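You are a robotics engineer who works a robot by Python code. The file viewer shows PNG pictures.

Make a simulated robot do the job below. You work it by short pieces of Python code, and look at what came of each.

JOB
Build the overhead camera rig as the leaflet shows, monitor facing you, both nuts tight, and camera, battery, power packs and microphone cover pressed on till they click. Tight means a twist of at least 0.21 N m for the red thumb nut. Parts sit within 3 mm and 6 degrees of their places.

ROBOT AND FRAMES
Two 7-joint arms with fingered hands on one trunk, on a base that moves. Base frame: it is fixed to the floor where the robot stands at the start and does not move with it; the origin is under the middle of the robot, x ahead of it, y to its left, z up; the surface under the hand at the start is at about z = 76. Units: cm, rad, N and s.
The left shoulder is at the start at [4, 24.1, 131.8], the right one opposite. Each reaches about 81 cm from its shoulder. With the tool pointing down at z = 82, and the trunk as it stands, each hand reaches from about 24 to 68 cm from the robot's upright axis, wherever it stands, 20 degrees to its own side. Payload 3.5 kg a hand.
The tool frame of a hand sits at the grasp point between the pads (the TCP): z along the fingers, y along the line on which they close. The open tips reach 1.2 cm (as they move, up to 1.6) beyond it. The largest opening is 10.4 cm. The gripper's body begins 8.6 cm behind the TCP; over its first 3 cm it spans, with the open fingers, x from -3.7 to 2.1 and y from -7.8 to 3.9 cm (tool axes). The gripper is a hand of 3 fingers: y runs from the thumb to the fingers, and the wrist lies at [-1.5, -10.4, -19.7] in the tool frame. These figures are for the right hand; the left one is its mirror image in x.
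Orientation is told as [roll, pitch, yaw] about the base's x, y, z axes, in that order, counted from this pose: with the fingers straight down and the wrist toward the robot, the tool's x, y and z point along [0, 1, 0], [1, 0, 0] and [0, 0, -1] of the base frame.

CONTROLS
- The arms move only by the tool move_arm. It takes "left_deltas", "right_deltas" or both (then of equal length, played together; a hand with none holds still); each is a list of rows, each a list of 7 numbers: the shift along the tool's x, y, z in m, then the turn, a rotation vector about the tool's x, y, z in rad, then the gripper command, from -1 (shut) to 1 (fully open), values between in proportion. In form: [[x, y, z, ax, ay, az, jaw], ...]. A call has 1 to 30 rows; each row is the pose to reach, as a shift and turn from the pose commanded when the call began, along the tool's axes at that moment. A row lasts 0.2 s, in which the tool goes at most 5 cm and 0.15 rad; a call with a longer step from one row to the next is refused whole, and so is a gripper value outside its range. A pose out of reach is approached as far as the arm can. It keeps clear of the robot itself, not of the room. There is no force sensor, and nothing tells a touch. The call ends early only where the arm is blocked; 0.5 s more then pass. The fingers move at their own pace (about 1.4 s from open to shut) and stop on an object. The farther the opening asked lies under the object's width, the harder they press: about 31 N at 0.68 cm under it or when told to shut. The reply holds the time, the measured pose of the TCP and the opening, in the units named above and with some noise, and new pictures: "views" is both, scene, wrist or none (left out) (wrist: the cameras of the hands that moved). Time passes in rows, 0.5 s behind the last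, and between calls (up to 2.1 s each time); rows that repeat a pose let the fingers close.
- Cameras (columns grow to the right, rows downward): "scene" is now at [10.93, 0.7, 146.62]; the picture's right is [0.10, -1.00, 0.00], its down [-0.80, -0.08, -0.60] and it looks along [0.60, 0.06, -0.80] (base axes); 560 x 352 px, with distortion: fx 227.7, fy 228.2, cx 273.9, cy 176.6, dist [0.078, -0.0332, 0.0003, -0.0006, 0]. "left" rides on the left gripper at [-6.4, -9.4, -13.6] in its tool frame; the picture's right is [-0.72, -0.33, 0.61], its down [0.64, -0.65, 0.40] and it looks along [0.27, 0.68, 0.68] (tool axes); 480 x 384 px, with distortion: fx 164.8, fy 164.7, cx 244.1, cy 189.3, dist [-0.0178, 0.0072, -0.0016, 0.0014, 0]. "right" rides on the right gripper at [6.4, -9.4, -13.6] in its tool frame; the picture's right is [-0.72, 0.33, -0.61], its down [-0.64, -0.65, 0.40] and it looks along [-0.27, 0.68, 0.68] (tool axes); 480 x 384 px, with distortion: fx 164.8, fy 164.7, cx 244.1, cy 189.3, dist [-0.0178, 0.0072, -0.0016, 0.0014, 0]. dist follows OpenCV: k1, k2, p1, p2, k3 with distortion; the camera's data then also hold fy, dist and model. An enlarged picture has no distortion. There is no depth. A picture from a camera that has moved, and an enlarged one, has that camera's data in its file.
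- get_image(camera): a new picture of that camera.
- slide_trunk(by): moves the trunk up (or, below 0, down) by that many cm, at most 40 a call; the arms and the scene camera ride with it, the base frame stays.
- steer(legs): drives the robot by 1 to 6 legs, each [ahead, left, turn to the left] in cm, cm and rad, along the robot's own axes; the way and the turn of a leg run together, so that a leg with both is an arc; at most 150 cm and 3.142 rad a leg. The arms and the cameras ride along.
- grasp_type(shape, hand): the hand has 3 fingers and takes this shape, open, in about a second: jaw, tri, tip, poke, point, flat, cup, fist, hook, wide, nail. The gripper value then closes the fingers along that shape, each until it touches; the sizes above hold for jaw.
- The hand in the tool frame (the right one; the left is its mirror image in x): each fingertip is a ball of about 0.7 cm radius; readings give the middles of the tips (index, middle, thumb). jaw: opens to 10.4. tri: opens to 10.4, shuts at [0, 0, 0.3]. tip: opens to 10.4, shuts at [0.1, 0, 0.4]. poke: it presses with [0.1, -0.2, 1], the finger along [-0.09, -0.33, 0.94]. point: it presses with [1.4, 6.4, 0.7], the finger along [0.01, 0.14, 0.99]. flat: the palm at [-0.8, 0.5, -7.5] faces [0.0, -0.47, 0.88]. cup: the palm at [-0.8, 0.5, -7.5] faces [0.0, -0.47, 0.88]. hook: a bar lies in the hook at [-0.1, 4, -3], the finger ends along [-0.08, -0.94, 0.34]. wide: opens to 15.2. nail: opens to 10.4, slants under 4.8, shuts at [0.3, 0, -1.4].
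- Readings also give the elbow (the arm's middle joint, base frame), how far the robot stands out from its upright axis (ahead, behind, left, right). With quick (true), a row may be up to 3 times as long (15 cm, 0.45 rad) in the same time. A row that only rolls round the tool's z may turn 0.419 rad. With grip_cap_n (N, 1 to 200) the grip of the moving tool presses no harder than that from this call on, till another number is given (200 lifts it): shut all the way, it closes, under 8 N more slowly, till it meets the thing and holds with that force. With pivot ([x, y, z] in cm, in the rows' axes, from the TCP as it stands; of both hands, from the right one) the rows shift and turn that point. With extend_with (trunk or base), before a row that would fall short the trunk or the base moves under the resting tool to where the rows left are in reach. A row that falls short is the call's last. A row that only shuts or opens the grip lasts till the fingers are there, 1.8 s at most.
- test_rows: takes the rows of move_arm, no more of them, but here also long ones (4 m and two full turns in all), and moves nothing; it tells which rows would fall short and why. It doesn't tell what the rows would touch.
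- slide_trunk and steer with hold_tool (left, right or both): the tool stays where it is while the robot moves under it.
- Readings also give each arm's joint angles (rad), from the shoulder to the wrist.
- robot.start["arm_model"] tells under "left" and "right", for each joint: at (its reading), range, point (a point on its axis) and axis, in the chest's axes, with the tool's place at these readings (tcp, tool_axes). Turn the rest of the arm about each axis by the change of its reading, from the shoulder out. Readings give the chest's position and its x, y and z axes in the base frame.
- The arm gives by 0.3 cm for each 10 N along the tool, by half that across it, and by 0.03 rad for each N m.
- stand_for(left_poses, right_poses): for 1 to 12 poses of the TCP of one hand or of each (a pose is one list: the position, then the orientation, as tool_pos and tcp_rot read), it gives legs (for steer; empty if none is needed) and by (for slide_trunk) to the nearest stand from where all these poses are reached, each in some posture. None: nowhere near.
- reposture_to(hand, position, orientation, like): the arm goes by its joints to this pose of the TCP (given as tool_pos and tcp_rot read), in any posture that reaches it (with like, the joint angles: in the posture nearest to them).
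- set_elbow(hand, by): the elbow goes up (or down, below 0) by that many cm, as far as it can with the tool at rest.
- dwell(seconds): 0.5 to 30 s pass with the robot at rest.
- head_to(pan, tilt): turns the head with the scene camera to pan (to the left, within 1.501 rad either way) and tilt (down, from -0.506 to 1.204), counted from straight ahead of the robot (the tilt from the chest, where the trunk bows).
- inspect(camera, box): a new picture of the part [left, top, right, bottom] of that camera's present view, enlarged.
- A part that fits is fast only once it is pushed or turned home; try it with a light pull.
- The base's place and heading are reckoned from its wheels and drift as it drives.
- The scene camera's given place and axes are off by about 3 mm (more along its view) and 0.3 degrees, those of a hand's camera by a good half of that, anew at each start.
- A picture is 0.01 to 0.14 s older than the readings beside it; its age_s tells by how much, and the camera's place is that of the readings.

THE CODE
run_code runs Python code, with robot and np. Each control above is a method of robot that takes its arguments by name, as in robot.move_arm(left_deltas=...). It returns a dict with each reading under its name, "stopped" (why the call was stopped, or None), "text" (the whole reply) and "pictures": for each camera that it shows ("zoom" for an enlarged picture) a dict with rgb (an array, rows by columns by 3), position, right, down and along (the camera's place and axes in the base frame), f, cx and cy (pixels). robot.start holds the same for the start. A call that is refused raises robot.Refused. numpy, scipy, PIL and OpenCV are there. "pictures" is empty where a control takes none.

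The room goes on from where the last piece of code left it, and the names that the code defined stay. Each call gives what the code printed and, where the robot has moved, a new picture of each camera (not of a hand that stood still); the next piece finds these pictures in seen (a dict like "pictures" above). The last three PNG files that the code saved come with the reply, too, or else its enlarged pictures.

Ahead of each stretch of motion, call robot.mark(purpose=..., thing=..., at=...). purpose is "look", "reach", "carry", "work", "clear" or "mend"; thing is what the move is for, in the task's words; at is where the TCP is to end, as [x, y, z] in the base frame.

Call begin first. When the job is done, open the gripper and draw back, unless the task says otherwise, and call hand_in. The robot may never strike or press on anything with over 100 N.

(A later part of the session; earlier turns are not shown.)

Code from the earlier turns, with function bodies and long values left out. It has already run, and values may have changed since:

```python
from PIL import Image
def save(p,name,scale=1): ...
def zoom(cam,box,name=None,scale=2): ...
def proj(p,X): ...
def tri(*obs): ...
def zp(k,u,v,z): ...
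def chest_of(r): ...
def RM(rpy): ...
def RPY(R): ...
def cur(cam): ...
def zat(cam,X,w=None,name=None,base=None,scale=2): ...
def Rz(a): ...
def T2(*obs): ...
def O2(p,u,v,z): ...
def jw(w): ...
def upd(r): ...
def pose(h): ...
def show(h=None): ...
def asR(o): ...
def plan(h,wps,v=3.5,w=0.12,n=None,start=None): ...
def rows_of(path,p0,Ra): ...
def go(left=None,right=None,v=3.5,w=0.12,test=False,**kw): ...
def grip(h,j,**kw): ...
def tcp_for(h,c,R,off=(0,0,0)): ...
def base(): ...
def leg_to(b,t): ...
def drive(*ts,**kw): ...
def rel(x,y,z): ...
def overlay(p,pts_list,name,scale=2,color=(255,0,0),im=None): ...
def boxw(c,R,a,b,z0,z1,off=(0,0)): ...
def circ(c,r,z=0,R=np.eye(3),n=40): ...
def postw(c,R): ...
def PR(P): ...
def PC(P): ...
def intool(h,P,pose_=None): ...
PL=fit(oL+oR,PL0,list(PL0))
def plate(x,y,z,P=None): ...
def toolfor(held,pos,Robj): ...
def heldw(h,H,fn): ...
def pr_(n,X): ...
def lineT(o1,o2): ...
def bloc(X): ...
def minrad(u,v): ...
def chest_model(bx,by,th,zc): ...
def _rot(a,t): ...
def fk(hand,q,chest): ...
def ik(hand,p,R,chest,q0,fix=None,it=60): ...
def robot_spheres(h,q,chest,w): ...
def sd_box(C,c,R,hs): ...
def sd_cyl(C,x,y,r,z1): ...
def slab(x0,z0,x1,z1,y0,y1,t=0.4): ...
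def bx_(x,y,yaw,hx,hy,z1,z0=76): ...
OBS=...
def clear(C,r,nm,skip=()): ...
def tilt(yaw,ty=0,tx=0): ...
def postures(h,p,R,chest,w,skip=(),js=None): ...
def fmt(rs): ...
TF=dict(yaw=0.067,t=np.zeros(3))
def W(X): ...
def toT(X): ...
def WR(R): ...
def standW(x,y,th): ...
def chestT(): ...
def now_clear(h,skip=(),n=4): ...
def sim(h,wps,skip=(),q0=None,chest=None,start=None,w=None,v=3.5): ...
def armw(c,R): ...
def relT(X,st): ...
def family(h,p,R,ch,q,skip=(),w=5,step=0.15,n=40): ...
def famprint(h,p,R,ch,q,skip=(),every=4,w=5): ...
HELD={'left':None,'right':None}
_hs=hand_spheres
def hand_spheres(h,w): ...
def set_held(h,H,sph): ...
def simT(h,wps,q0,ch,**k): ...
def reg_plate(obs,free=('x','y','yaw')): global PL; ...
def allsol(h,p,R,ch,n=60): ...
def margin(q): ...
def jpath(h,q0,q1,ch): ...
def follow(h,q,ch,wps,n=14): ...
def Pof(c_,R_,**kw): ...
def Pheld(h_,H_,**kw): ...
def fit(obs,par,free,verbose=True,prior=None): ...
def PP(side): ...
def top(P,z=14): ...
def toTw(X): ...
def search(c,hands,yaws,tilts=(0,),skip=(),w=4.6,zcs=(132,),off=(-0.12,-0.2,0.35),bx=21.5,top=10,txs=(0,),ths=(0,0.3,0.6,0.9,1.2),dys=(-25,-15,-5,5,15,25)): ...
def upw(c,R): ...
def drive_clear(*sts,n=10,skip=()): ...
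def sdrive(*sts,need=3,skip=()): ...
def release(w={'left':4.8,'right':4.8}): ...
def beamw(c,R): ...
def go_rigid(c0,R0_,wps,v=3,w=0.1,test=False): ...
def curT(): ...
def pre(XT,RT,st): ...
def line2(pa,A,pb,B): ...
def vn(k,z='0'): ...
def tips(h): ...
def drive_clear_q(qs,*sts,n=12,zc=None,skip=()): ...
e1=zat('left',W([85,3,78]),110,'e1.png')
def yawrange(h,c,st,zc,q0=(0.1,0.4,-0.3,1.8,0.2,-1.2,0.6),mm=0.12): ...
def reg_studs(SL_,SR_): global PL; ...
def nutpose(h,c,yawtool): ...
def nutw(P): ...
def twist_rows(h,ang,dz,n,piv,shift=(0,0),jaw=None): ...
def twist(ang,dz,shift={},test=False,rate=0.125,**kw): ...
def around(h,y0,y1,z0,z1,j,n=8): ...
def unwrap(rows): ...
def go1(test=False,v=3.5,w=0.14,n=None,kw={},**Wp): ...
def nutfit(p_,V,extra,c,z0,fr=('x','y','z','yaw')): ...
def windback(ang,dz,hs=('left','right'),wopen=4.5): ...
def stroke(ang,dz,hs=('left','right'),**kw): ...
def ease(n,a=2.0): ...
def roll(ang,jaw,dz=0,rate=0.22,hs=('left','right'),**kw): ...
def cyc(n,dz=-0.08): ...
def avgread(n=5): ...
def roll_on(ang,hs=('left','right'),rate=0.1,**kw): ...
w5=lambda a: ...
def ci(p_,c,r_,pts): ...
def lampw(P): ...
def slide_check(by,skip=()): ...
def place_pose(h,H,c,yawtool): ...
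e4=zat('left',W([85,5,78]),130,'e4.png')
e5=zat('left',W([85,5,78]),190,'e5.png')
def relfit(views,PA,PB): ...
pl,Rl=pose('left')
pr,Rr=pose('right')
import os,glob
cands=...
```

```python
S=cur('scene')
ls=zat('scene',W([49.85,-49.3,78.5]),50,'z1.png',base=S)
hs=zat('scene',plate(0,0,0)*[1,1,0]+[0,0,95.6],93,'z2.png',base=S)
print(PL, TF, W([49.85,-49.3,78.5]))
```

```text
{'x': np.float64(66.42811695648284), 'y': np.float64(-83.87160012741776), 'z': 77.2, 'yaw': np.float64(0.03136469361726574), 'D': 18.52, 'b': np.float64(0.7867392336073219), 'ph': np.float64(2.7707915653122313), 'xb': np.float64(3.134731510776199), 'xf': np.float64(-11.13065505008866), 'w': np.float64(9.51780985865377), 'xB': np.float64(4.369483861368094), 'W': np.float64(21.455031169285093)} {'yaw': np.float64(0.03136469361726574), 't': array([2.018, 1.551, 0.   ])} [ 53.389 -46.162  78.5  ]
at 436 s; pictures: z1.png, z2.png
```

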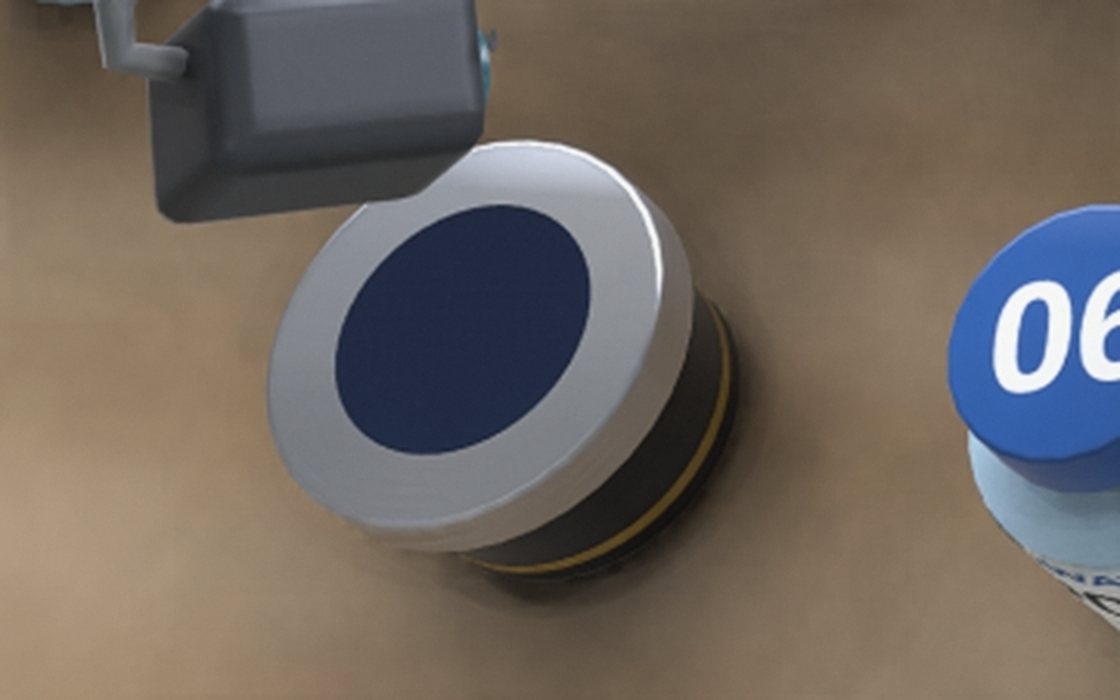

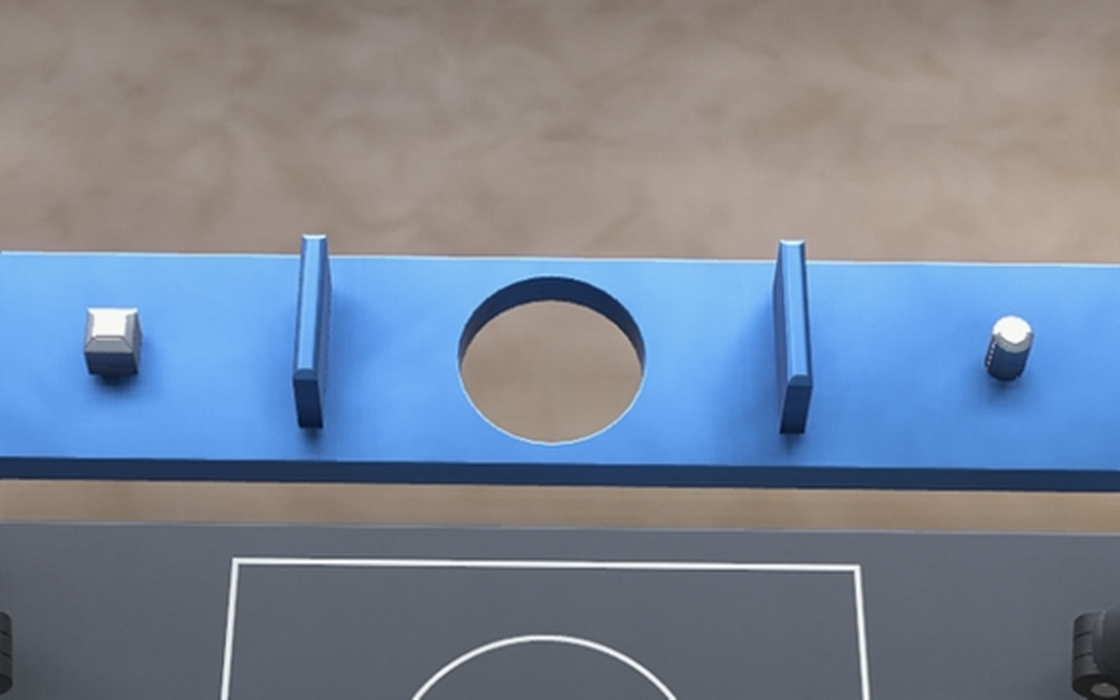

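```python
ob=ci(ls,'[0,0,H]','R',[(268,385),(290,290),(340,228),(530,142),(610,168),(655,240),(660,300),(620,405),(540,485),(420,527),(330,505),(282,450)])
ob+=ci(ls,'[0,0,H]','r',[(336,365),(370,275),(440,217),(505,204),(570,232),(591,295),(560,380),(490,440),(425,455),(360,428)])
ob+=ci(ls,'[0,0,H-t]','R',[(693,290),(680,365),(630,450),(560,515),(465,550),(400,549)])
ob+=ci(ls,'[0,0,0]','rb',[(738,375),(722,450),(665,522),(600,565),(540,580)])
LN=fit(ob,dict(x=53.4,y=-46.2,z=76.15,yaw=0,H=3.4,R=2.6,r=1.7,t=0.8,rb=2.1),['x','y','H','R','r','t','rb'])
print(toT(PC(LN)), curT())
cT=toT(top(LN,LN['H']-LN['t']/2))
ch0=chest_model(*curT(),140.8)
for yaw in(-1.4,-1.0,-0.6,-0.3,0,0.3,0.6):
    R=tilt(yaw); p=tcp_for('left',cT,R,(-0.15,-0.05,0.35)); s=hand_spheres('left',7.4)
    c_=min(clear(p+[0,0,dz]+s[:,:3]@R.T,s[:,3],['hand']*(len(s)-3)+['cam']*3)[0] for dz in(0,3,6,10,15,20))
    out=[]
    for zc in(141,136,132,128):
        q=ik('left',p,R,chest_model(*curT(),zc),np.array([0.3,0.6,-0.6,1.3,0.6,-0.9,-0.5]))
        out.append(None if q is None else (zc,q.round(2).tolist(),clear(*robot_spheres('left',q,chest_model(*curT(),zc),7.4))[0]))
    print(yaw,c_); [print('    ',o) for o in out]
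```

```text
x=53.198(0.042) y=-45.558(0.074) H=4.172(0.145) R=2.645(0.01) r=1.718(0.01) t=1.200(0.041) rb=2.256(0.067) | rms 0.020 max 0.06@8
[ 49.678 -48.69   76.15 ] [ 17.782 -87.031   0.016]
-1.4 (3.3, 'fl200', 'hand')
     (141, [0.32, 0.68, -0.62, 0.74, 1.75, -1.08, -2.05], (3.3, 'fl200', 'hand'))
     (136, [0.22, 0.85, -0.59, 1.11, 1.75, -1.06, -1.82], (3.4, 'fl200', 'hand'))
     (132, [0.16, 0.97, -0.55, 1.32, 1.76, -1.05, -1.69], (3.3, 'fl200', 'hand'))
     (128, [0.1, 1.09, -0.49, 1.5, 1.79, -1.04, -1.59], (3.3, 'fl200', 'hand'))
-1.0 (2.9, 'fl400', 'hand')
     (141, [0.12, 0.74, -0.52, 1.0, 1.78, -0.79, -1.68], (2.9, 'fl400', 'hand'))
     (136, [0.02, 0.9, -0.49, 1.3, 1.74, -0.75, -1.46], (2.9, 'fl400', 'hand'))
     (132, [-0.05, 1.01, -0.42, 1.49, 1.71, -0.74, -1.32], (2.9, 'fl400', 'hand'))
     (128, [-0.14, 1.13, -0.34, 1.65, 1.71, -0.72, -1.21], (2.9, 'fl400', 'hand'))
-0.6 (2.0, 'fl400', 'hand')
     (141, [-0.03, 0.79, -0.52, 1.2, 1.65, -0.44, -1.18], (2.0, 'fl400', 'hand'))
     (136, [-0.14, 0.91, -0.42, 1.47, 1.44, -0.47, -0.87], (2.0, 'fl400', 'hand'))
     (132, [-0.23, 1.01, -0.33, 1.65, 1.34, -0.49, -0.68], (2.0, 'fl400', 'hand'))
     (128, [-0.34, 1.11, -0.21, 1.81, 1.29, -0.49, -0.53], (2.0, 'fl400', 'hand'))
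-0.3 (2.1, 'fl400', 'hand')
     (141, [-0.13, 0.76, -0.46, 1.32, 1.05, -0.3, -0.4], (2.1, 'fl400', 'hand'))
     (136, [-0.26, 0.82, -0.28, 1.57, 0.87, -0.43, -0.2], (2.1, 'fl400', 'hand'))
     (132, [-0.35, 0.89, -0.18, 1.75, 0.81, -0.51, -0.08], (2.1, 'fl400', 'hand'))
     (128, [-0.44, 0.96, -0.07, 1.91, 0.79, -0.57, 0.03], (2.1, 'fl400', 'hand'))
0 (2.2, 'fl400', 'hand')
     (141, [-0.24, 0.57, -0.19, 1.4, 0.46, -0.43, 0.14], (2.2, 'fl400', 'hand'))
     (136, [-0.33, 0.64, -0.13, 1.65, 0.41, -0.56, 0.26], (2.2, 'fl400', 'hand'))
     (132, [-0.4, 0.71, -0.07, 1.83, 0.41, -0.66, 0.33], (2.2, 'fl400', 'hand'))
     (128, [-0.46, 0.77, 0.02, 1.99, 0.43, -0.75, 0.39], (2.2, 'fl400', 'hand'))
0.3 (2.7, 'fl400', 'hand')
     (141, [-0.26, 0.37, -0.03, 1.46, 0.07, -0.56, 0.47], (2.7, 'fl400', 'hand'))
     (136, [-0.34, 0.45, -0.02, 1.7, 0.09, -0.72, 0.54], (2.7, 'fl400', 'hand'))
     (132, [-0.39, 0.51, 0.0, 1.88, 0.12, -0.84, 0.59], (2.7, 'fl400', 'hand'))
     (128, [-0.43, 0.59, 0.04, 2.04, 0.16, -0.94, 0.64], (2.7, 'fl400', 'hand'))
0.6 (3.2, 'b135', 'hand')
     (141, [-0.24, 0.2, 0.07, 1.47, -0.23, -0.7, 0.77], (3.2, 'b135', 'hand'))
     (136, [-0.3, 0.28, 0.04, 1.72, -0.17, -0.88, 0.79], (3.2, 'b135', 'hand'))
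     (132, [-0.34, 0.34, 0.04, 1.9, -0.12, -1.01, 0.81], (3.2, 'b135', 'hand'))
     (128, [-0.37, 0.41, 0.05, 2.06, -0.07, -1.13, 0.82], (3.2, 'b135', 'hand'))
at 436 s; pictures: none, as the robot has not moved
```

```python
OBS['packL']=('cyl',53.2,-68.9,1.2,91.2); OBS['packR']=('cyl',53.2,-105.9,1.2,91.2)
def campos(h,p,R): return p+R@np.array([6.4 if h=='right' else -6.4,-9.4,-13.6])
def occl(C,X,S_,r_):
    d=X-C; L_=np.linalg.norm(d); d=d/L_; t=np.clip((S_-C)@d,0,L_); return float((np.linalg.norm(S_-C-np.outer(t,d),axis=1)-r_).min())
def hs_world(h,p,R,w): s=_hs(h,w)[:-3]; return p+s[:,:3]@R.T,s[:,3]
def inview(h,p,R,X):
    sg=1 if h=='right' else -1; d=R.T@(X-campos(h,p,R)); d[0]*=sg
    z=d@[-0.27,0.68,0.68]; return np.round([244+sg*164.8*(d@[-0.72,0.33,-0.61])/z,189+164.7*(d@[-0.64,-0.65,0.40])/z]),round(float(np.linalg.norm(d)),1)
hole=plate(0,0,95.6-77.2)
for yl in(-0.8,-0.5,-0.2):
    Rl_=WR(tilt(yl)); pl_=hole+[0,0,4.8]; SLs=hs_world('left',pl_,Rl_,5.3)
    print('left yaw',yl,'scene occl',round(occl(S['position'],hole+[0,0,0.5],*SLs),1),'own',round(occl(campos('left',pl_,Rl_),hole+[0,0,.5],*SLs),1))
    for pT,yr in(((50,-108,99),1.45),((50,-108,99),1.0),((48,-108,103),1.2),((48,-110,106),0.9)):
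        p=W(pT); R=WR(tilt(yr)); C=campos('right',p,R)
        print('   ',pT,yr,'cam',toT(C).round(0),'own occl',round(occl(C,hole+[0,0,.5],*hs_world('right',p,R,4.2)),1),'left occl',round(occl(C,hole+[0,0,.5],*SLs),1),inview('right',p,R,hole))
```

```text
left yaw -0.8 scene occl 1.5 own 1.0
    (50, -108, 99) 1.45 cam [  43. -117.  113.] own occl -1.0 left occl 3.6 (array([294., 173.]), 38.8)
    (50, -108, 99) 1.0 cam [  40. -112.  113.] own occl 2.6 left occl 3.8 (array([264., 136.]), 37.5)
    (48, -108, 103) 1.2 cam [  39. -114.  117.] own occl 0.2 left occl 3.7 (array([271., 165.]), 41.3)
    (48, -110, 106) 0.9 cam [  37. -113.  120.] own occl 3.6 left occl 3.6 (array([241., 143.]), 43.1)
left yaw -0.5 scene occl 0.4 own 1.0
    (50, -108, 99) 1.45 cam [  43. -117.  113.] own occl -1.0 left occl 4.1 (array([294., 173.]), 38.8)
    (50, -108, 99) 1.0 cam [  40. -112.  113.] own occl 2.6 left occl 3.8 (array([264., 136.]), 37.5)
    (48, -108, 103) 1.2 cam [  39. -114.  117.] own occl 0.2 left occl 3.7 (array([271., 165.]), 41.3)
    (48, -110, 106) 0.9 cam [  37. -113.  120.] own occl 3.6 left occl 3.5 (array([241., 143.]), 43.1)
left yaw -0.2 scene occl -0.9 own 1.0
    (50, -108, 99) 1.45 cam [  43. -117.  113.] own occl -1.0 left occl 3.6 (array([294., 173.]), 38.8)
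    (50, -108, 99) 1.0 cam [  40. -112.  113.] own occl 2.6 left occl 3.3 (array([264., 136.]), 37.5)
    (48, -108, 103) 1.2 cam [  39. -114.  117.] own occl 0.2 left occl 3.2 (array([271., 165.]), 41.3)
    (48, -110, 106) 0.9 cam [  37. -113.  120.] own occl 3.6 left occl 2.9 (array([241., 143.]), 43.1)
at 436 s; pictures: none, as the robot has not moved
```

```python
pl,Rl=pose('left'); pr,Rr=pose('right')
Rg=WR(tilt(-0.7)); cL=top(LN,LN['H']-LN['t']/2+0.1); pg=tcp_for('left',cL,Rg,(-0.2,-0.05,0.35))
wl=[(pl+[-0.3,0,3.8],Rl,jw(4.2)),(W([50.5,-63,96]),WR(tilt(-1.2)),jw(5.5)),(pg+[0,-2.5,13],WR(tilt(-0.8)),jw(7.4)),(pg+[0,0,6.5],Rg,jw(7.4))]
wr=[(pr+[-0.3,0,3.8],Rr,jw(4.2)),(W([50,-108,101]),WR(tilt(0.9)),jw(4.2))]
sim('left',wl,skip=('packL','lampL','armL')); sim('right',wr,skip=('packR','lampR','armR'))
sim('left',wl[1:],start=(wl[0][0],wl[0][1])); go(left=wl,right=wr,test=True)
```

```text
sim left end q [-0.21  0.81 -0.19  1.5   1.37 -0.7  -1.  ] [(2.5, 'fl400', 'hand', [50.0, -49.0, 87.0]), (3.3, 'beam', 'hand', [53.0, -69.0, 91.0]), (4.4, 'postL', 'hand', [53.0, -69.0, 91.0]), (5.4, 'walls', 'hand', [53.0, -69.0, 91.0])]
sim right end q [-0.09  0.83 -0.31  2.19  0.9  -1.06 -0.28] [(3.2, 'beam', 'hand', [53.0, -106.0, 91.0]), (4.3, 'postR', 'hand', [53.0, -106.0, 91.0]), (5.1, 'walls', 'hand', [53.0, -106.0, 91.0]), (30.0, 'armL', 'hand', [53.0, -106.0, 91.0])]
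sim left end q [-0.21  0.81 -0.19  1.5   1.37 -0.7  -1.  ] [(1.9, 'packL', 'hand', [52.0, -68.0, 94.0]), (2.5, 'fl400', 'hand', [50.0, -49.0, 87.0]), (3.7, 'lampL', 'hand', [52.0, -68.0, 94.0]), (4.0, 'beam', 'hand', [52.0, -68.0, 94.0])]
11 rows: every row is in reach
left fingertips at the last pose, as now bent (base frame): [[54.8, -47.8, 86.3], [55.8, -46.5, 86.3], [50.7, -43.8, 86.4]]
right fingertips at the last pose, as now bent (base frame): [[56.5, -102.2, 100.6], [57.9, -103.2, 100.6], [53.6, -107.1, 100.7]]
at 436 s; pictures: scene
```

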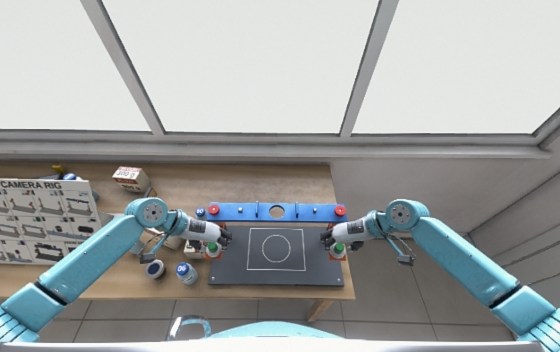

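```python
robot.mark(purpose='reach',thing='lens',at=pg.round(1).tolist())
wl[0]=(pl+[-0.2,0,4.5],Rl,jw(4.2)); wr[0]=(pr+[-0.2,0,4.5],Rr,jw(4.2))
go(left=wl,right=wr,v=2.6)
l1=zat('left',top(LN,3),110,'z1.png')
S=cur('scene')
s1=zat('scene',W([53.2,-68.9,89]),45,None,base=S); s2=zat('scene',W([53.2,-105.9,89]),45,None,base=S)
Image.fromarray(np.hstack([s1['rgb'],s2['rgb']])).save('z2.png')
r1=zat('right',W([53.2,-68.9,89]),80,'z3.png')
```

```text
left at [52.89, -45.73, 86.61] [0.003, 0.002, -0.671] w 7.45 err [-0.22  0.02 -0.06]
right at [55.29, -104.78, 100.97] [0.001, -0.004, 0.935] w 4.26 err [-0.09  0.05 -0.03]
at 440 s; pictures: scene, right, left, z1.png, z2.png, z3.png
```

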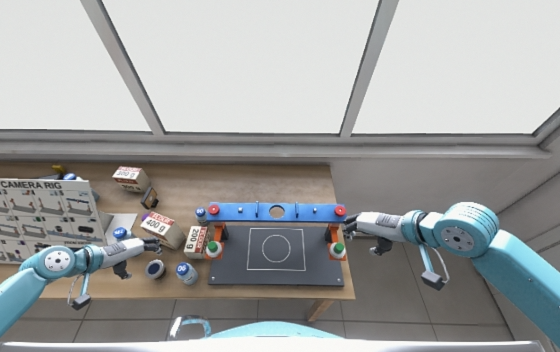

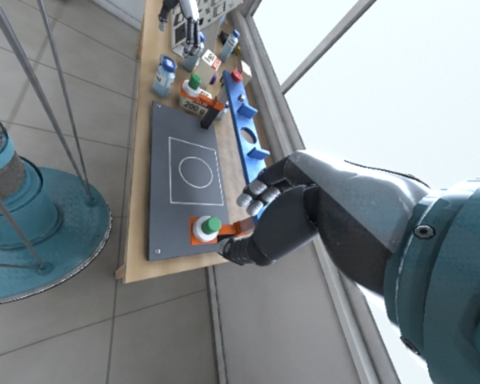

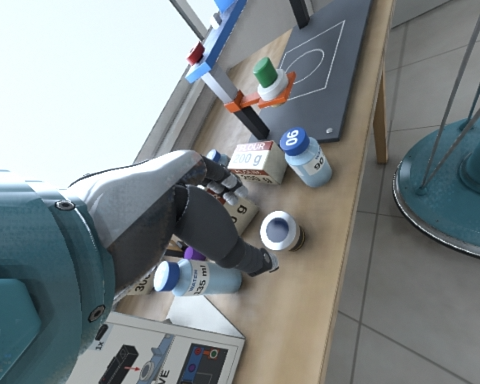

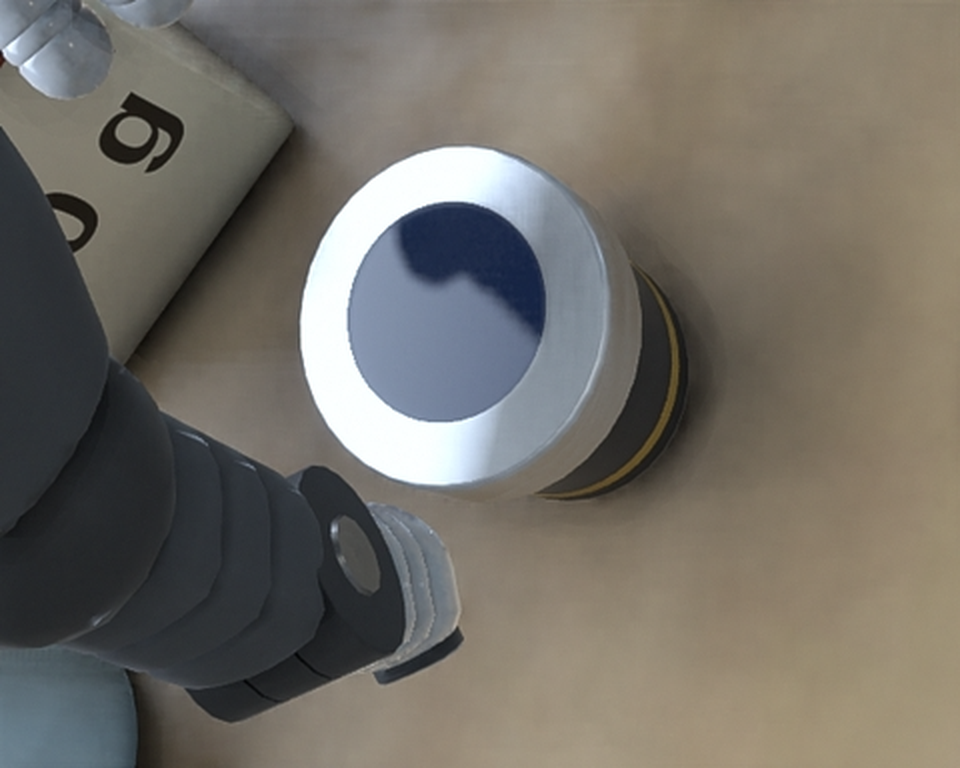

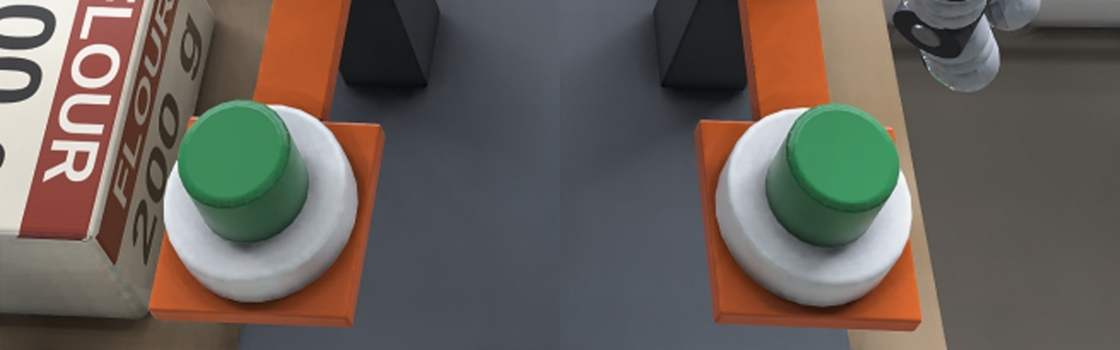

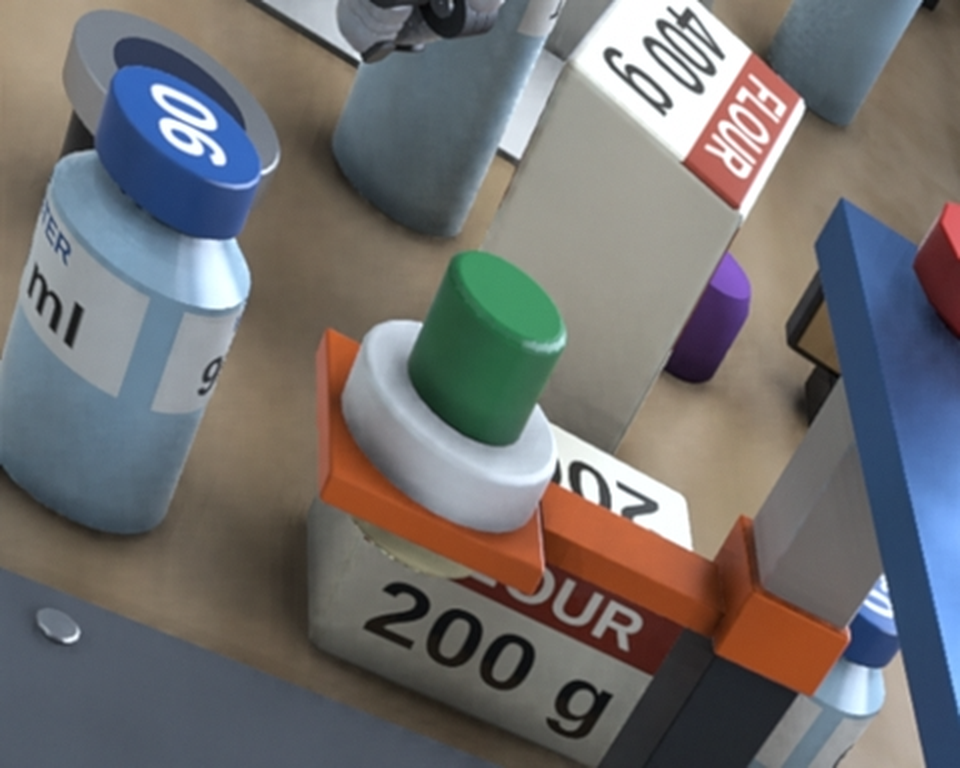

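```python
ob2=ci(l1,'[0,0,H]','r',[(348,315),(362,258),(400,217),(455,202),(505,217),(537,260),(545,310),(528,370),(490,408),(440,421),(392,407),(360,368)])
ob2+=ci(l1,'[0,0,H-0.05]','R',[(300,320),(318,245),(372,178),(460,146),(312,390),(350,452),(410,483)])
ob2+=ci(l1,'[0,0,H-t]','R',[(641,320),(630,390),(595,452),(545,488),(480,501)])
ob2+=ci(l1,'[0,0,0.1]','rb',[(688,370),(678,420),(645,470),(605,492),(675,315)])
LN=fit(ob+ob2,LN,['x','y','H','R','r','t','rb']); LN2=fit(ob2,LN,['x','y','H','t','rb'])
Lc=cur('left')
z=zoom('left',[150,325,250,384],'z1.png',2)
z=zoom('left',[80,310,180,384],'z2.png',2)
```

```text
x=52.805(0.008) y=-46.257(0.007) H=5.475(0.018) R=2.560(0.007) r=1.648(0.007) t=1.155(0.033) rb=1.718(0.011) | rms 0.053 max 0.24@30
x=53.117(0.04) y=-46.317(0.009) H=4.920(0.063) t=1.315(0.052) rb=1.977(0.034) | rms 0.014 max 0.05@25
at 440 s; pictures: z1.png, z2.png
```

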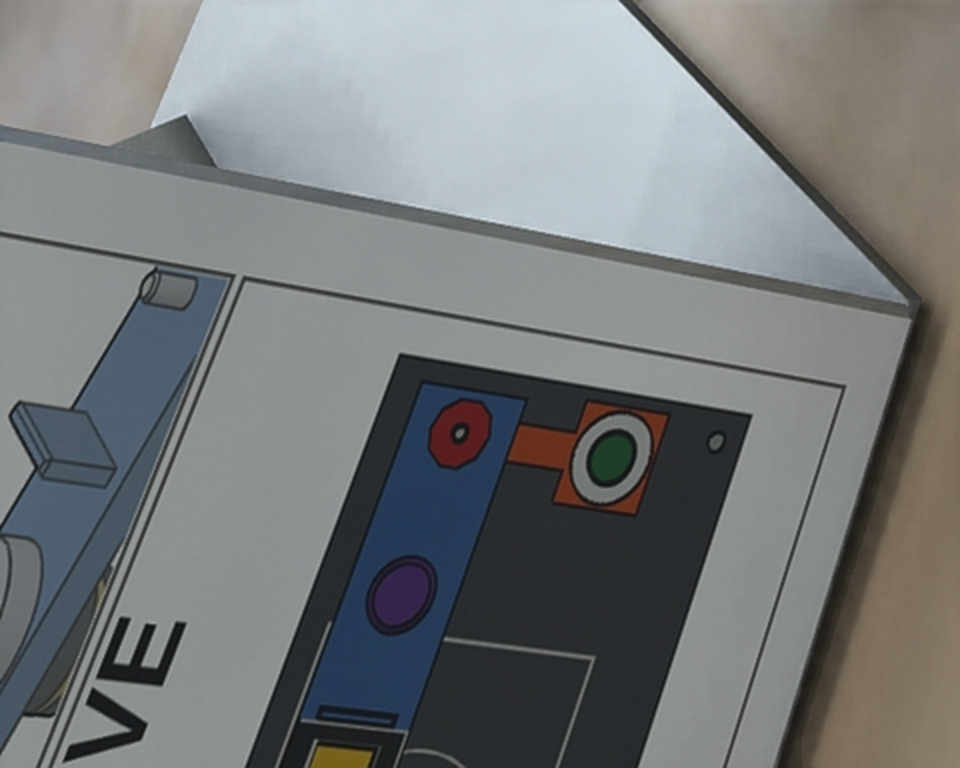

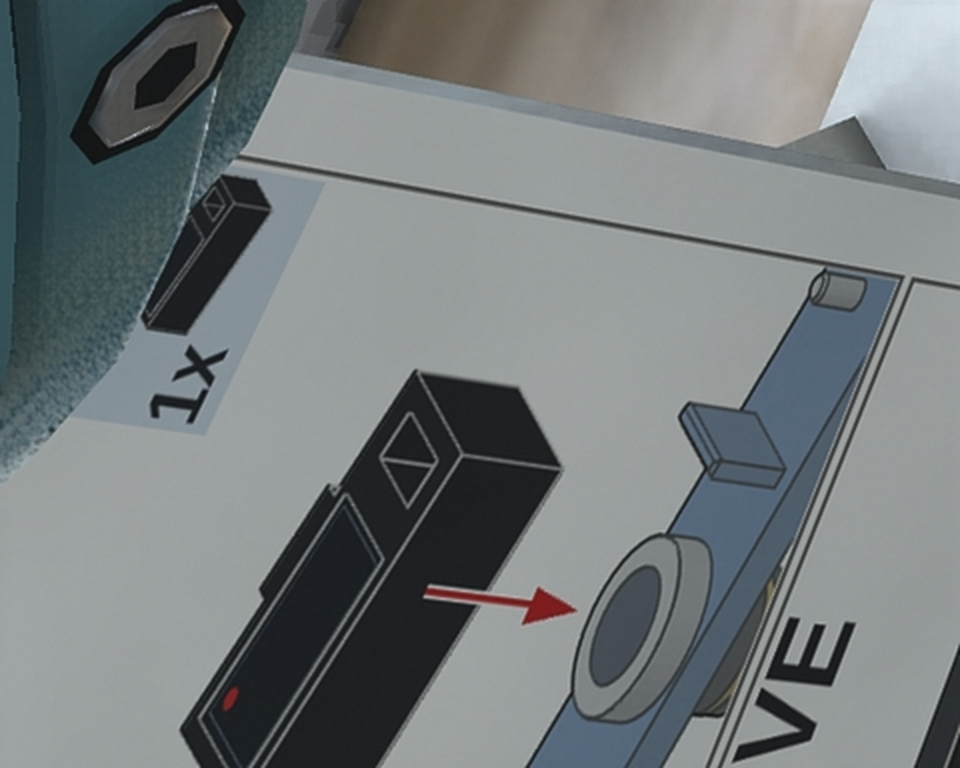

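```python
for R_ in(2.60,2.63,2.66):
    P_=fit(ob2,dict(LN,R=R_,r=R_*0.647),['x','y','H','t','rb','r'])
# table height check from the flour box / leaflet foot is not needed: right camera sees the flange too
ob3=ci(r1,'[0,0,H-0.05]','R',[(110,12),(160,25),(215,62),(255,110),(279,150),(268,172),(80,25)])+ci(r1,'[0,0,H]','r',[(113,52),(130,38),(175,50),(220,88),(245,130)])
P_=fit(ob2+ob3,dict(LN,R=2.63,r=1.7,H=4.2),['x','y','H','t','rb','r','R'])
```

```text
x=53.265(0.053) y=-46.335(0.009) H=4.665(0.083) t=1.308(0.06) rb=2.099(0.046) r=1.678(0.012) | rms 0.010 max 0.03@11
x=53.354(0.055) y=-46.347(0.009) H=4.508(0.085) t=1.284(0.061) rb=2.175(0.048) r=1.691(0.012) | rms 0.009 max 0.02@1
x=53.449(0.055) y=-46.360(0.009) H=4.343(0.086) t=1.265(0.062) rb=2.255(0.049) r=1.705(0.012) | rms 0.010 max 0.03@18
x=53.278(0.009) y=-46.341(0.008) H=4.592(0.012) t=1.273(0.051) rb=2.110(0.014) r=1.685(0.008) R=2.598(0.01) | rms 0.027 max 0.17@32
at 440 s; pictures: none, as the robot has not moved
```

```python
LN=P_
cL=top(LN,LN['H']-LN['t']/2+0.1); pg=tcp_for('left',cL,Rg,(-0.2,-0.05,0.35)); print(cL,pg)
robot.mark(purpose='reach',thing='lens',at=pg.round(1).tolist())
go(left=[(pg+[0,0,3],Rg,jw(7.0)),(pg,Rg,jw(7.0))],v=2.2)
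grip('left',-1,grip_cap_n=14)
l2=zat('left',top(LN,3),130,'z1.png')
```

```text
[ 53.278 -46.341  80.205] [ 53.193 -46.529  80.555]
left at [53.3, -46.65, 80.6] [0.003, 0.002, -0.671] w 7.01 err [ 0.11 -0.12  0.04]
left grip 4.57 [53.25, -46.61, 80.57] [0.003, 0.004, -0.671] [[-0.55, 2.77, 0.43], [1.08, 2.79, 0.3], [0.05, -3.22, 0.3]]
at 442 s; pictures: scene, left, z1.png
```

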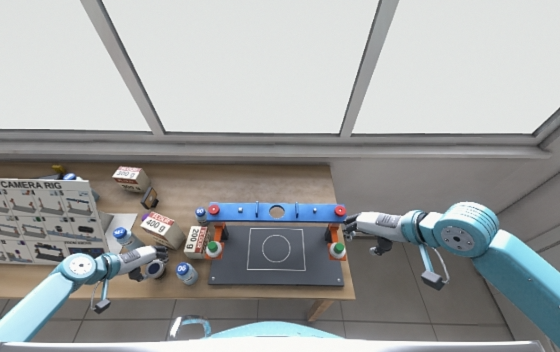

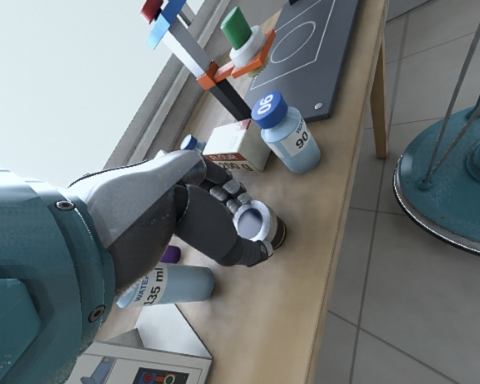

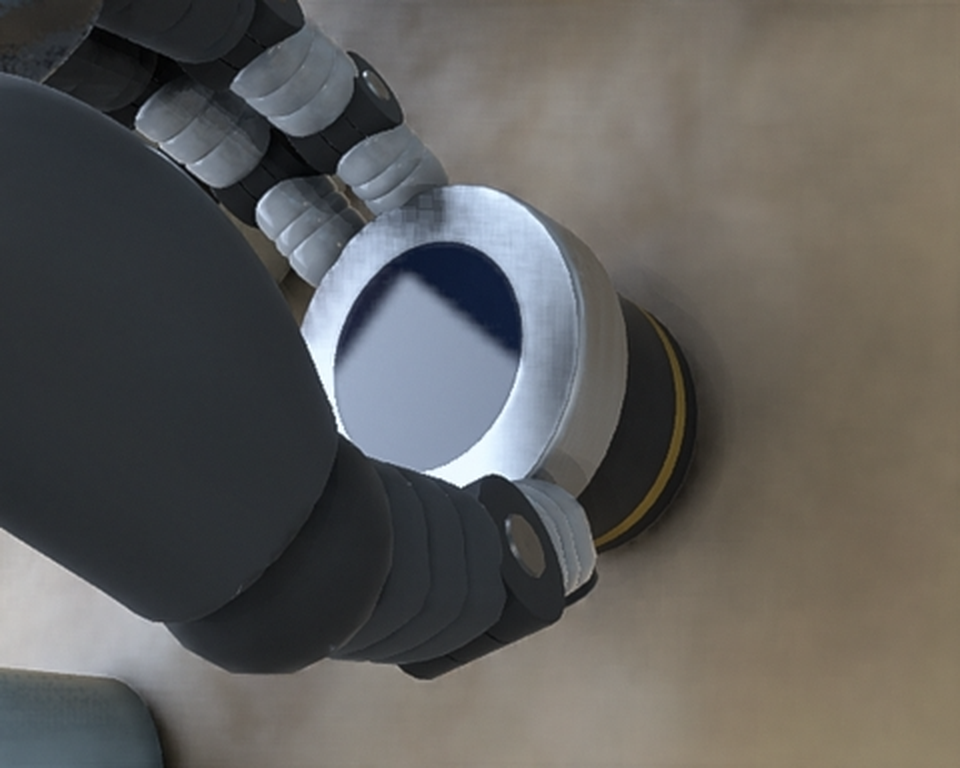

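```python
ob4=ci(l2,'[0,0,H]','r',[(335,375),(352,310),(395,258),(445,242),(495,263),(520,320),(512,392),(480,440),(440,466)])
ob4+=ci(l2,'[0,0,H-0.05]','R',[(305,315),(340,260),(400,205),(465,185)])
ob4+=ci(l2,'[0,0,H-t]','R',[(627,350),(620,410),(597,470),(618,292)])+ci(l2,'[0,0,0.1]','rb',[(697,405),(685,470),(650,520),(615,545),(680,345)])
LH=fit(ob4,LN,['x','y','z']); HL=intool('left',LH)
HELD['left']=np.array([[*(HL[0]+[0,0,-2.0]),2.4],[*(HL[0]+[0,0,-3.9]),2.7]])
pl,Rl=pose('left')
hole=plate(0,0,95.6-77.2)
ph,Rh=place_pose('left',HL,hole+[0,0,1.0],-0.7+TF['yaw']); print(ph,RPY(Rh))
wl=[(pl+[0,0,6],Rl,-1),(pl+[1,-4,17],None,-1),(W([54,-66,105]),None,-1),(ph+[-1.5,3,4.2],Rh,-1),(ph+[0,0,2],Rh,-1),(ph,Rh,-1)]
sim('left',wl,w=4.6); go(left=wl,test=True)
```

```text
x=53.330(0.032) y=-46.402(0.013) z=76.021(0.046) | rms 0.018 max 0.06@21
left in tool: origin [ 0.2  -0.05  4.55] rot vs upright [-0.005 -0.001  0.671]
[ 66.349 -84.08  101.149] [ 0.003  0.004 -0.669]
sim left end q [ 0.47  0.13 -0.77  1.67  0.34 -1.26  0.12] [(-1.9, 'walls', 'hand', [62.0, -88.0, 101.0]), (0.6, 'beam', 'hand', [62.0, -88.0, 101.0]), (2.7, 'fl400', 'hand', [50.0, -50.0, 81.0]), (3.8, 'fl200', 'hand', [50.0, -50.0, 81.0])]
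20 rows: every row is in reach
left fingertips at the last pose, as now bent (base frame): [[68.2, -86.0, 101.0], [69.3, -84.6, 101.1], [63.9, -81.8, 101.1]]
at 442 s; pictures: scene
```

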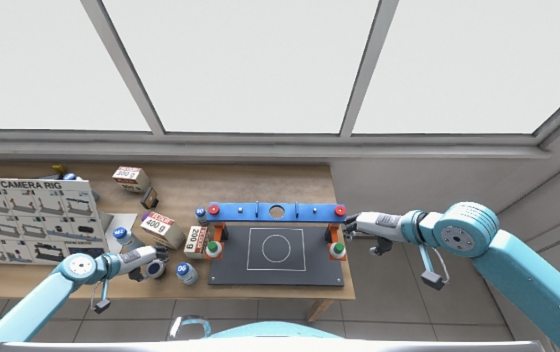

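```python
sim('left',wl[:4],w=4.6)
robot.mark(purpose='carry',thing='lens',at=(ph-[0,0,4.3]).round(1).tolist())
go(left=wl,v=3.2)
a=zat('left',hole+[0,0,2],130,'z1.png'); b=zat('right',hole+[0,0,2],80,'z2.png'); c=zat('scene',hole+[0,0,2],60,'z3.png')
```

```text
sim left end q [ 0.47  0.21 -0.72  1.87  0.4  -1.4   0.13] [(2.3, 'walls', 'hand', [59.0, -81.0, 105.0]), (2.7, 'fl400', 'hand', [50.0, -50.0, 81.0]), (3.8, 'fl200', 'hand', [50.0, -50.0, 81.0]), (4.7, 'postL', 'hand', [56.0, -72.0, 105.0])]
left at [66.29, -83.86, 101.5] [-0.001, 0.002, -0.67] w 4.38 err [-0.06  0.22  0.35]
at 447 s; pictures: scene, left, z1.png, z2.png, z3.png
```

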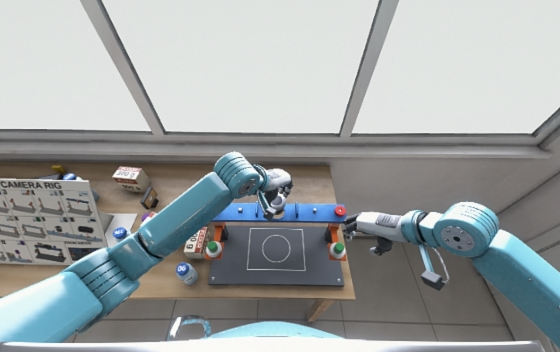

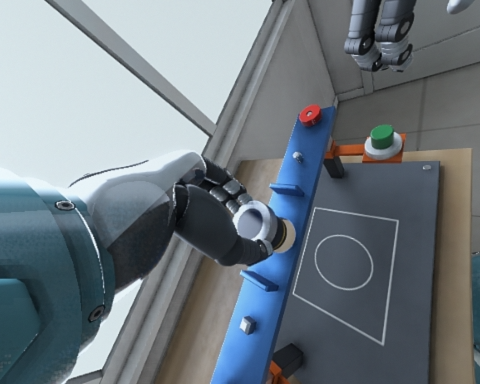

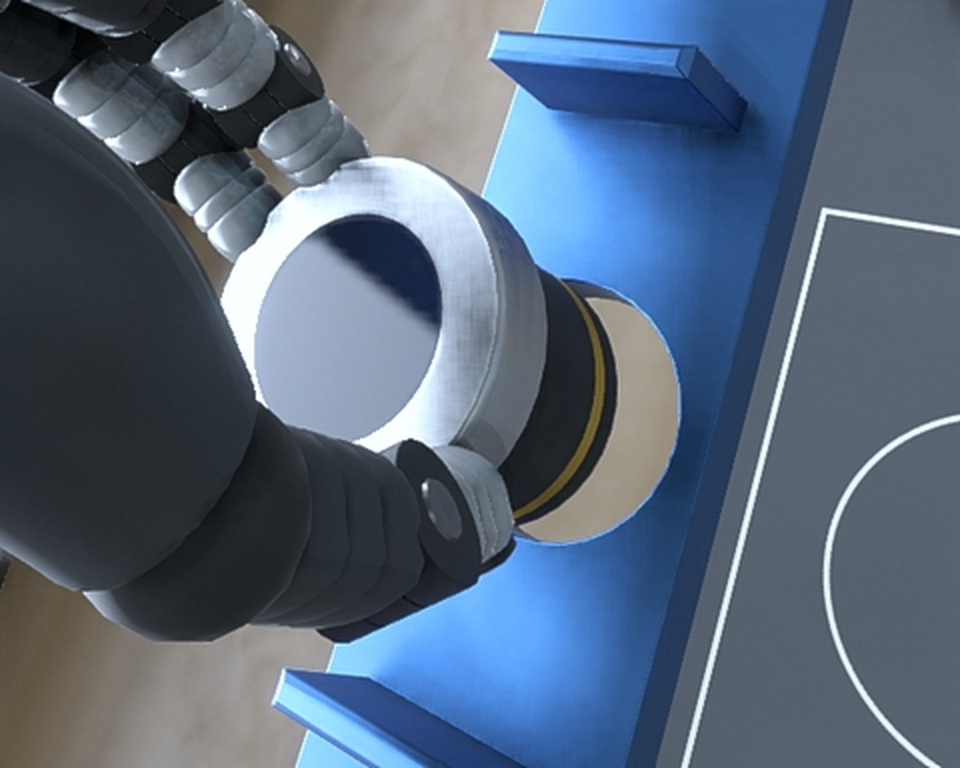

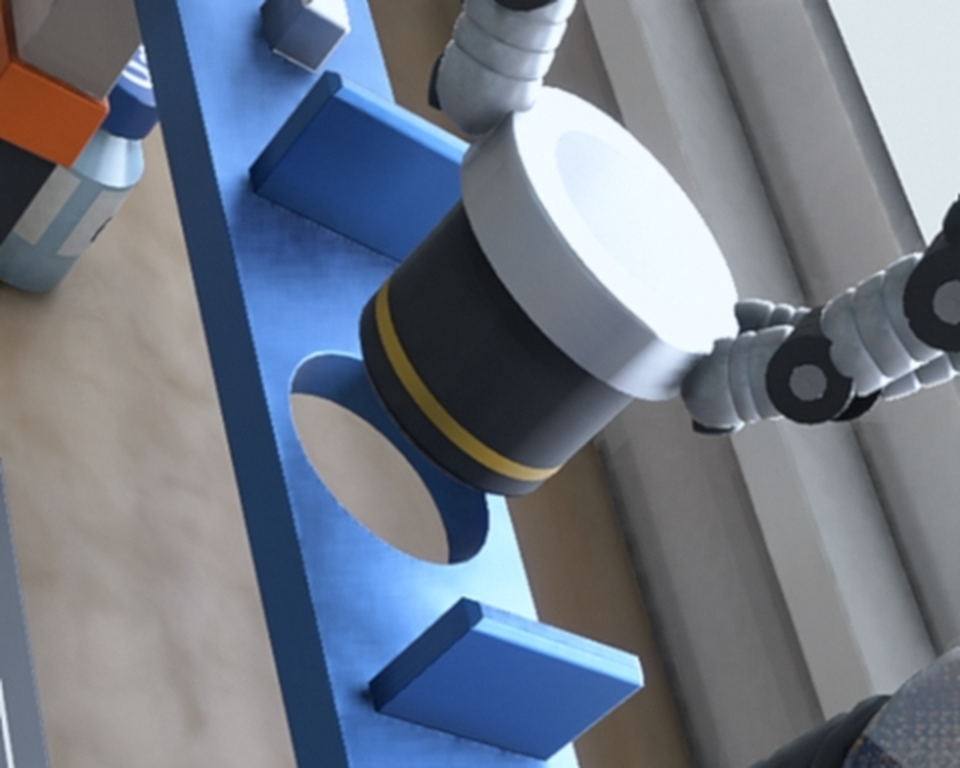

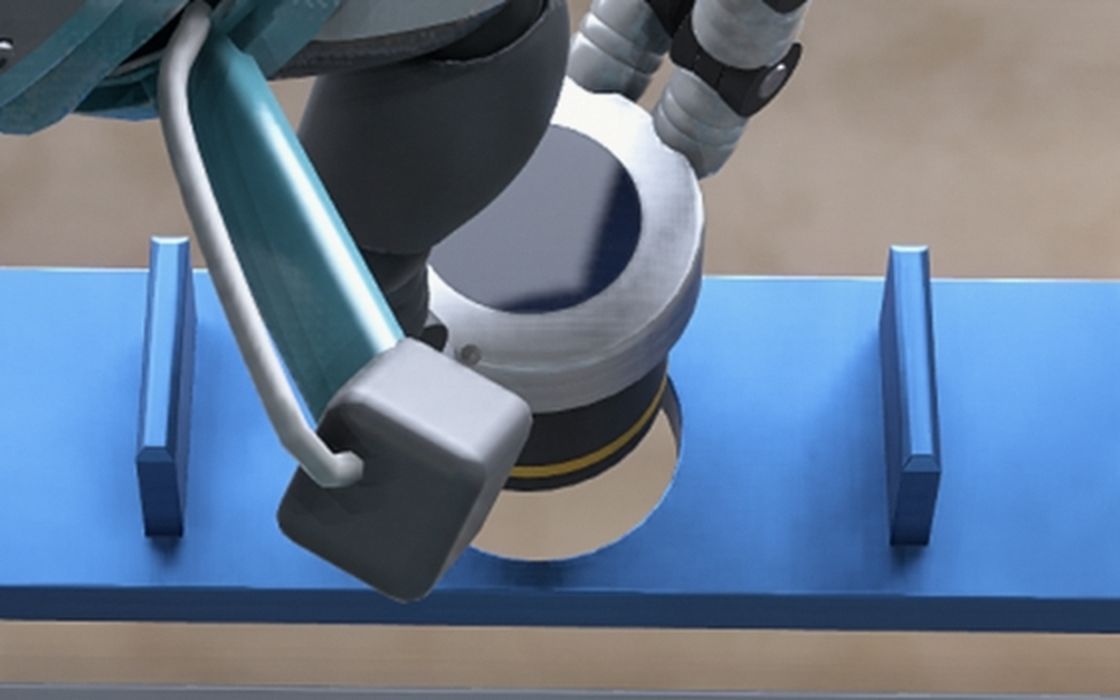

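```python
La=ci(a,'[0,0,H]','r',[(255,345),(272,280),(315,230),(365,214),(415,233),(441,295),(432,362),(400,412),(360,439)])+ci(a,'[0,0,H-t]','R',[(547,320),(540,380),(517,440),(538,262)])+ci(a,'[0,0,0.1]','rb',[(616,380),(606,440),(572,492),(535,518),(600,317)])
Ha=ci(a,'[0,0,0]','Rh',[(575,279),(620,293),(660,335),(681,405),(665,475),(620,528),(555,545),(520,538)])
Lb=ci(b,'[0,0,0.1]','rb',[(360,335),(370,385),(410,438),(460,478),(510,496)])+ci(b,'[0,0,H-t]','R',[(461,185),(475,240),(520,310),(580,368),(650,399)])+ci(b,'[0,0,H-0.05]','R',[(545,87),(600,110),(670,178),(720,250),(737,295)])
Hb=ci(b,'[0,0,0]','Rh',[(330,351),(300,360),(289,390),(305,450),(350,510),(410,555),(450,564),(480,548),(490,515)])
Lc_=ci(c,'[0,0,H]','r',[(555,125),(610,150),(640,205),(625,270),(580,305),(520,313),(465,295)])+ci(c,'[0,0,H-t]','R',[(699,290),(668,352),(610,397),(540,412)])+ci(c,'[0,0,0.1]','rb',[(520,490),(580,484),(630,453),(660,410)])
Hc=ci(c,'[0,0,0]','Rh',[(675,395),(684,440),(668,495),(620,542),(560,560),(510,558),(475,548)])
PH=dict(x=hole[0],y=hole[1],z=95.6,yaw=0,Rh=2.2)
PH=fit(Ha+Hb+Hc,PH,['x','y','z','Rh'])
PLn=Pheld('left',HL,**{k:LN[k] for k in('H','t','R','r','rb')})
PLn=fit(La+Lb+Lc_,PLn,['x','y','z','rx','ry','rb'])
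off=relfit([(La,Ha),(Lb,Hb),(Lc_,Hc)],PLn,PH)
```

```text
x=66.127(0.016) y=-83.908(0.011) z=95.519(0.018) Rh=2.271(0.009) | rms 0.079 max 0.23@17
x=66.361(0.022) y=-83.713(0.017) z=96.960(0.011) rx=-0.014(0.004) ry=0.001(0.005) rb=2.084(0.015) | rms 0.069 max 0.25@35
offset [-0.2  -0.16 -1.48] res [0.03, 0.04, 0.04]
at 447 s; pictures: none, as the robot has not moved
```

```python
pl,Rl=pose('left'); p_in=pl+[off[0],off[1],0]
go(left=[(p_in+[0,0,-0.6],Rl,-1),(p_in+[0,0,-2.2],Rl,-1)],v=0.6)
a=zat('left',hole+[0,0,1],130,'z1.png'); b=zat('right',hole+[0,0,1],80,'z2.png')
```

```text
left at [66.23, -84.04, 99.36] [-0.001, 0.0, -0.67] w 4.38 err [ 0.14 -0.02  0.06]
at 449 s; pictures: scene, left, z1.png, z2.png
```

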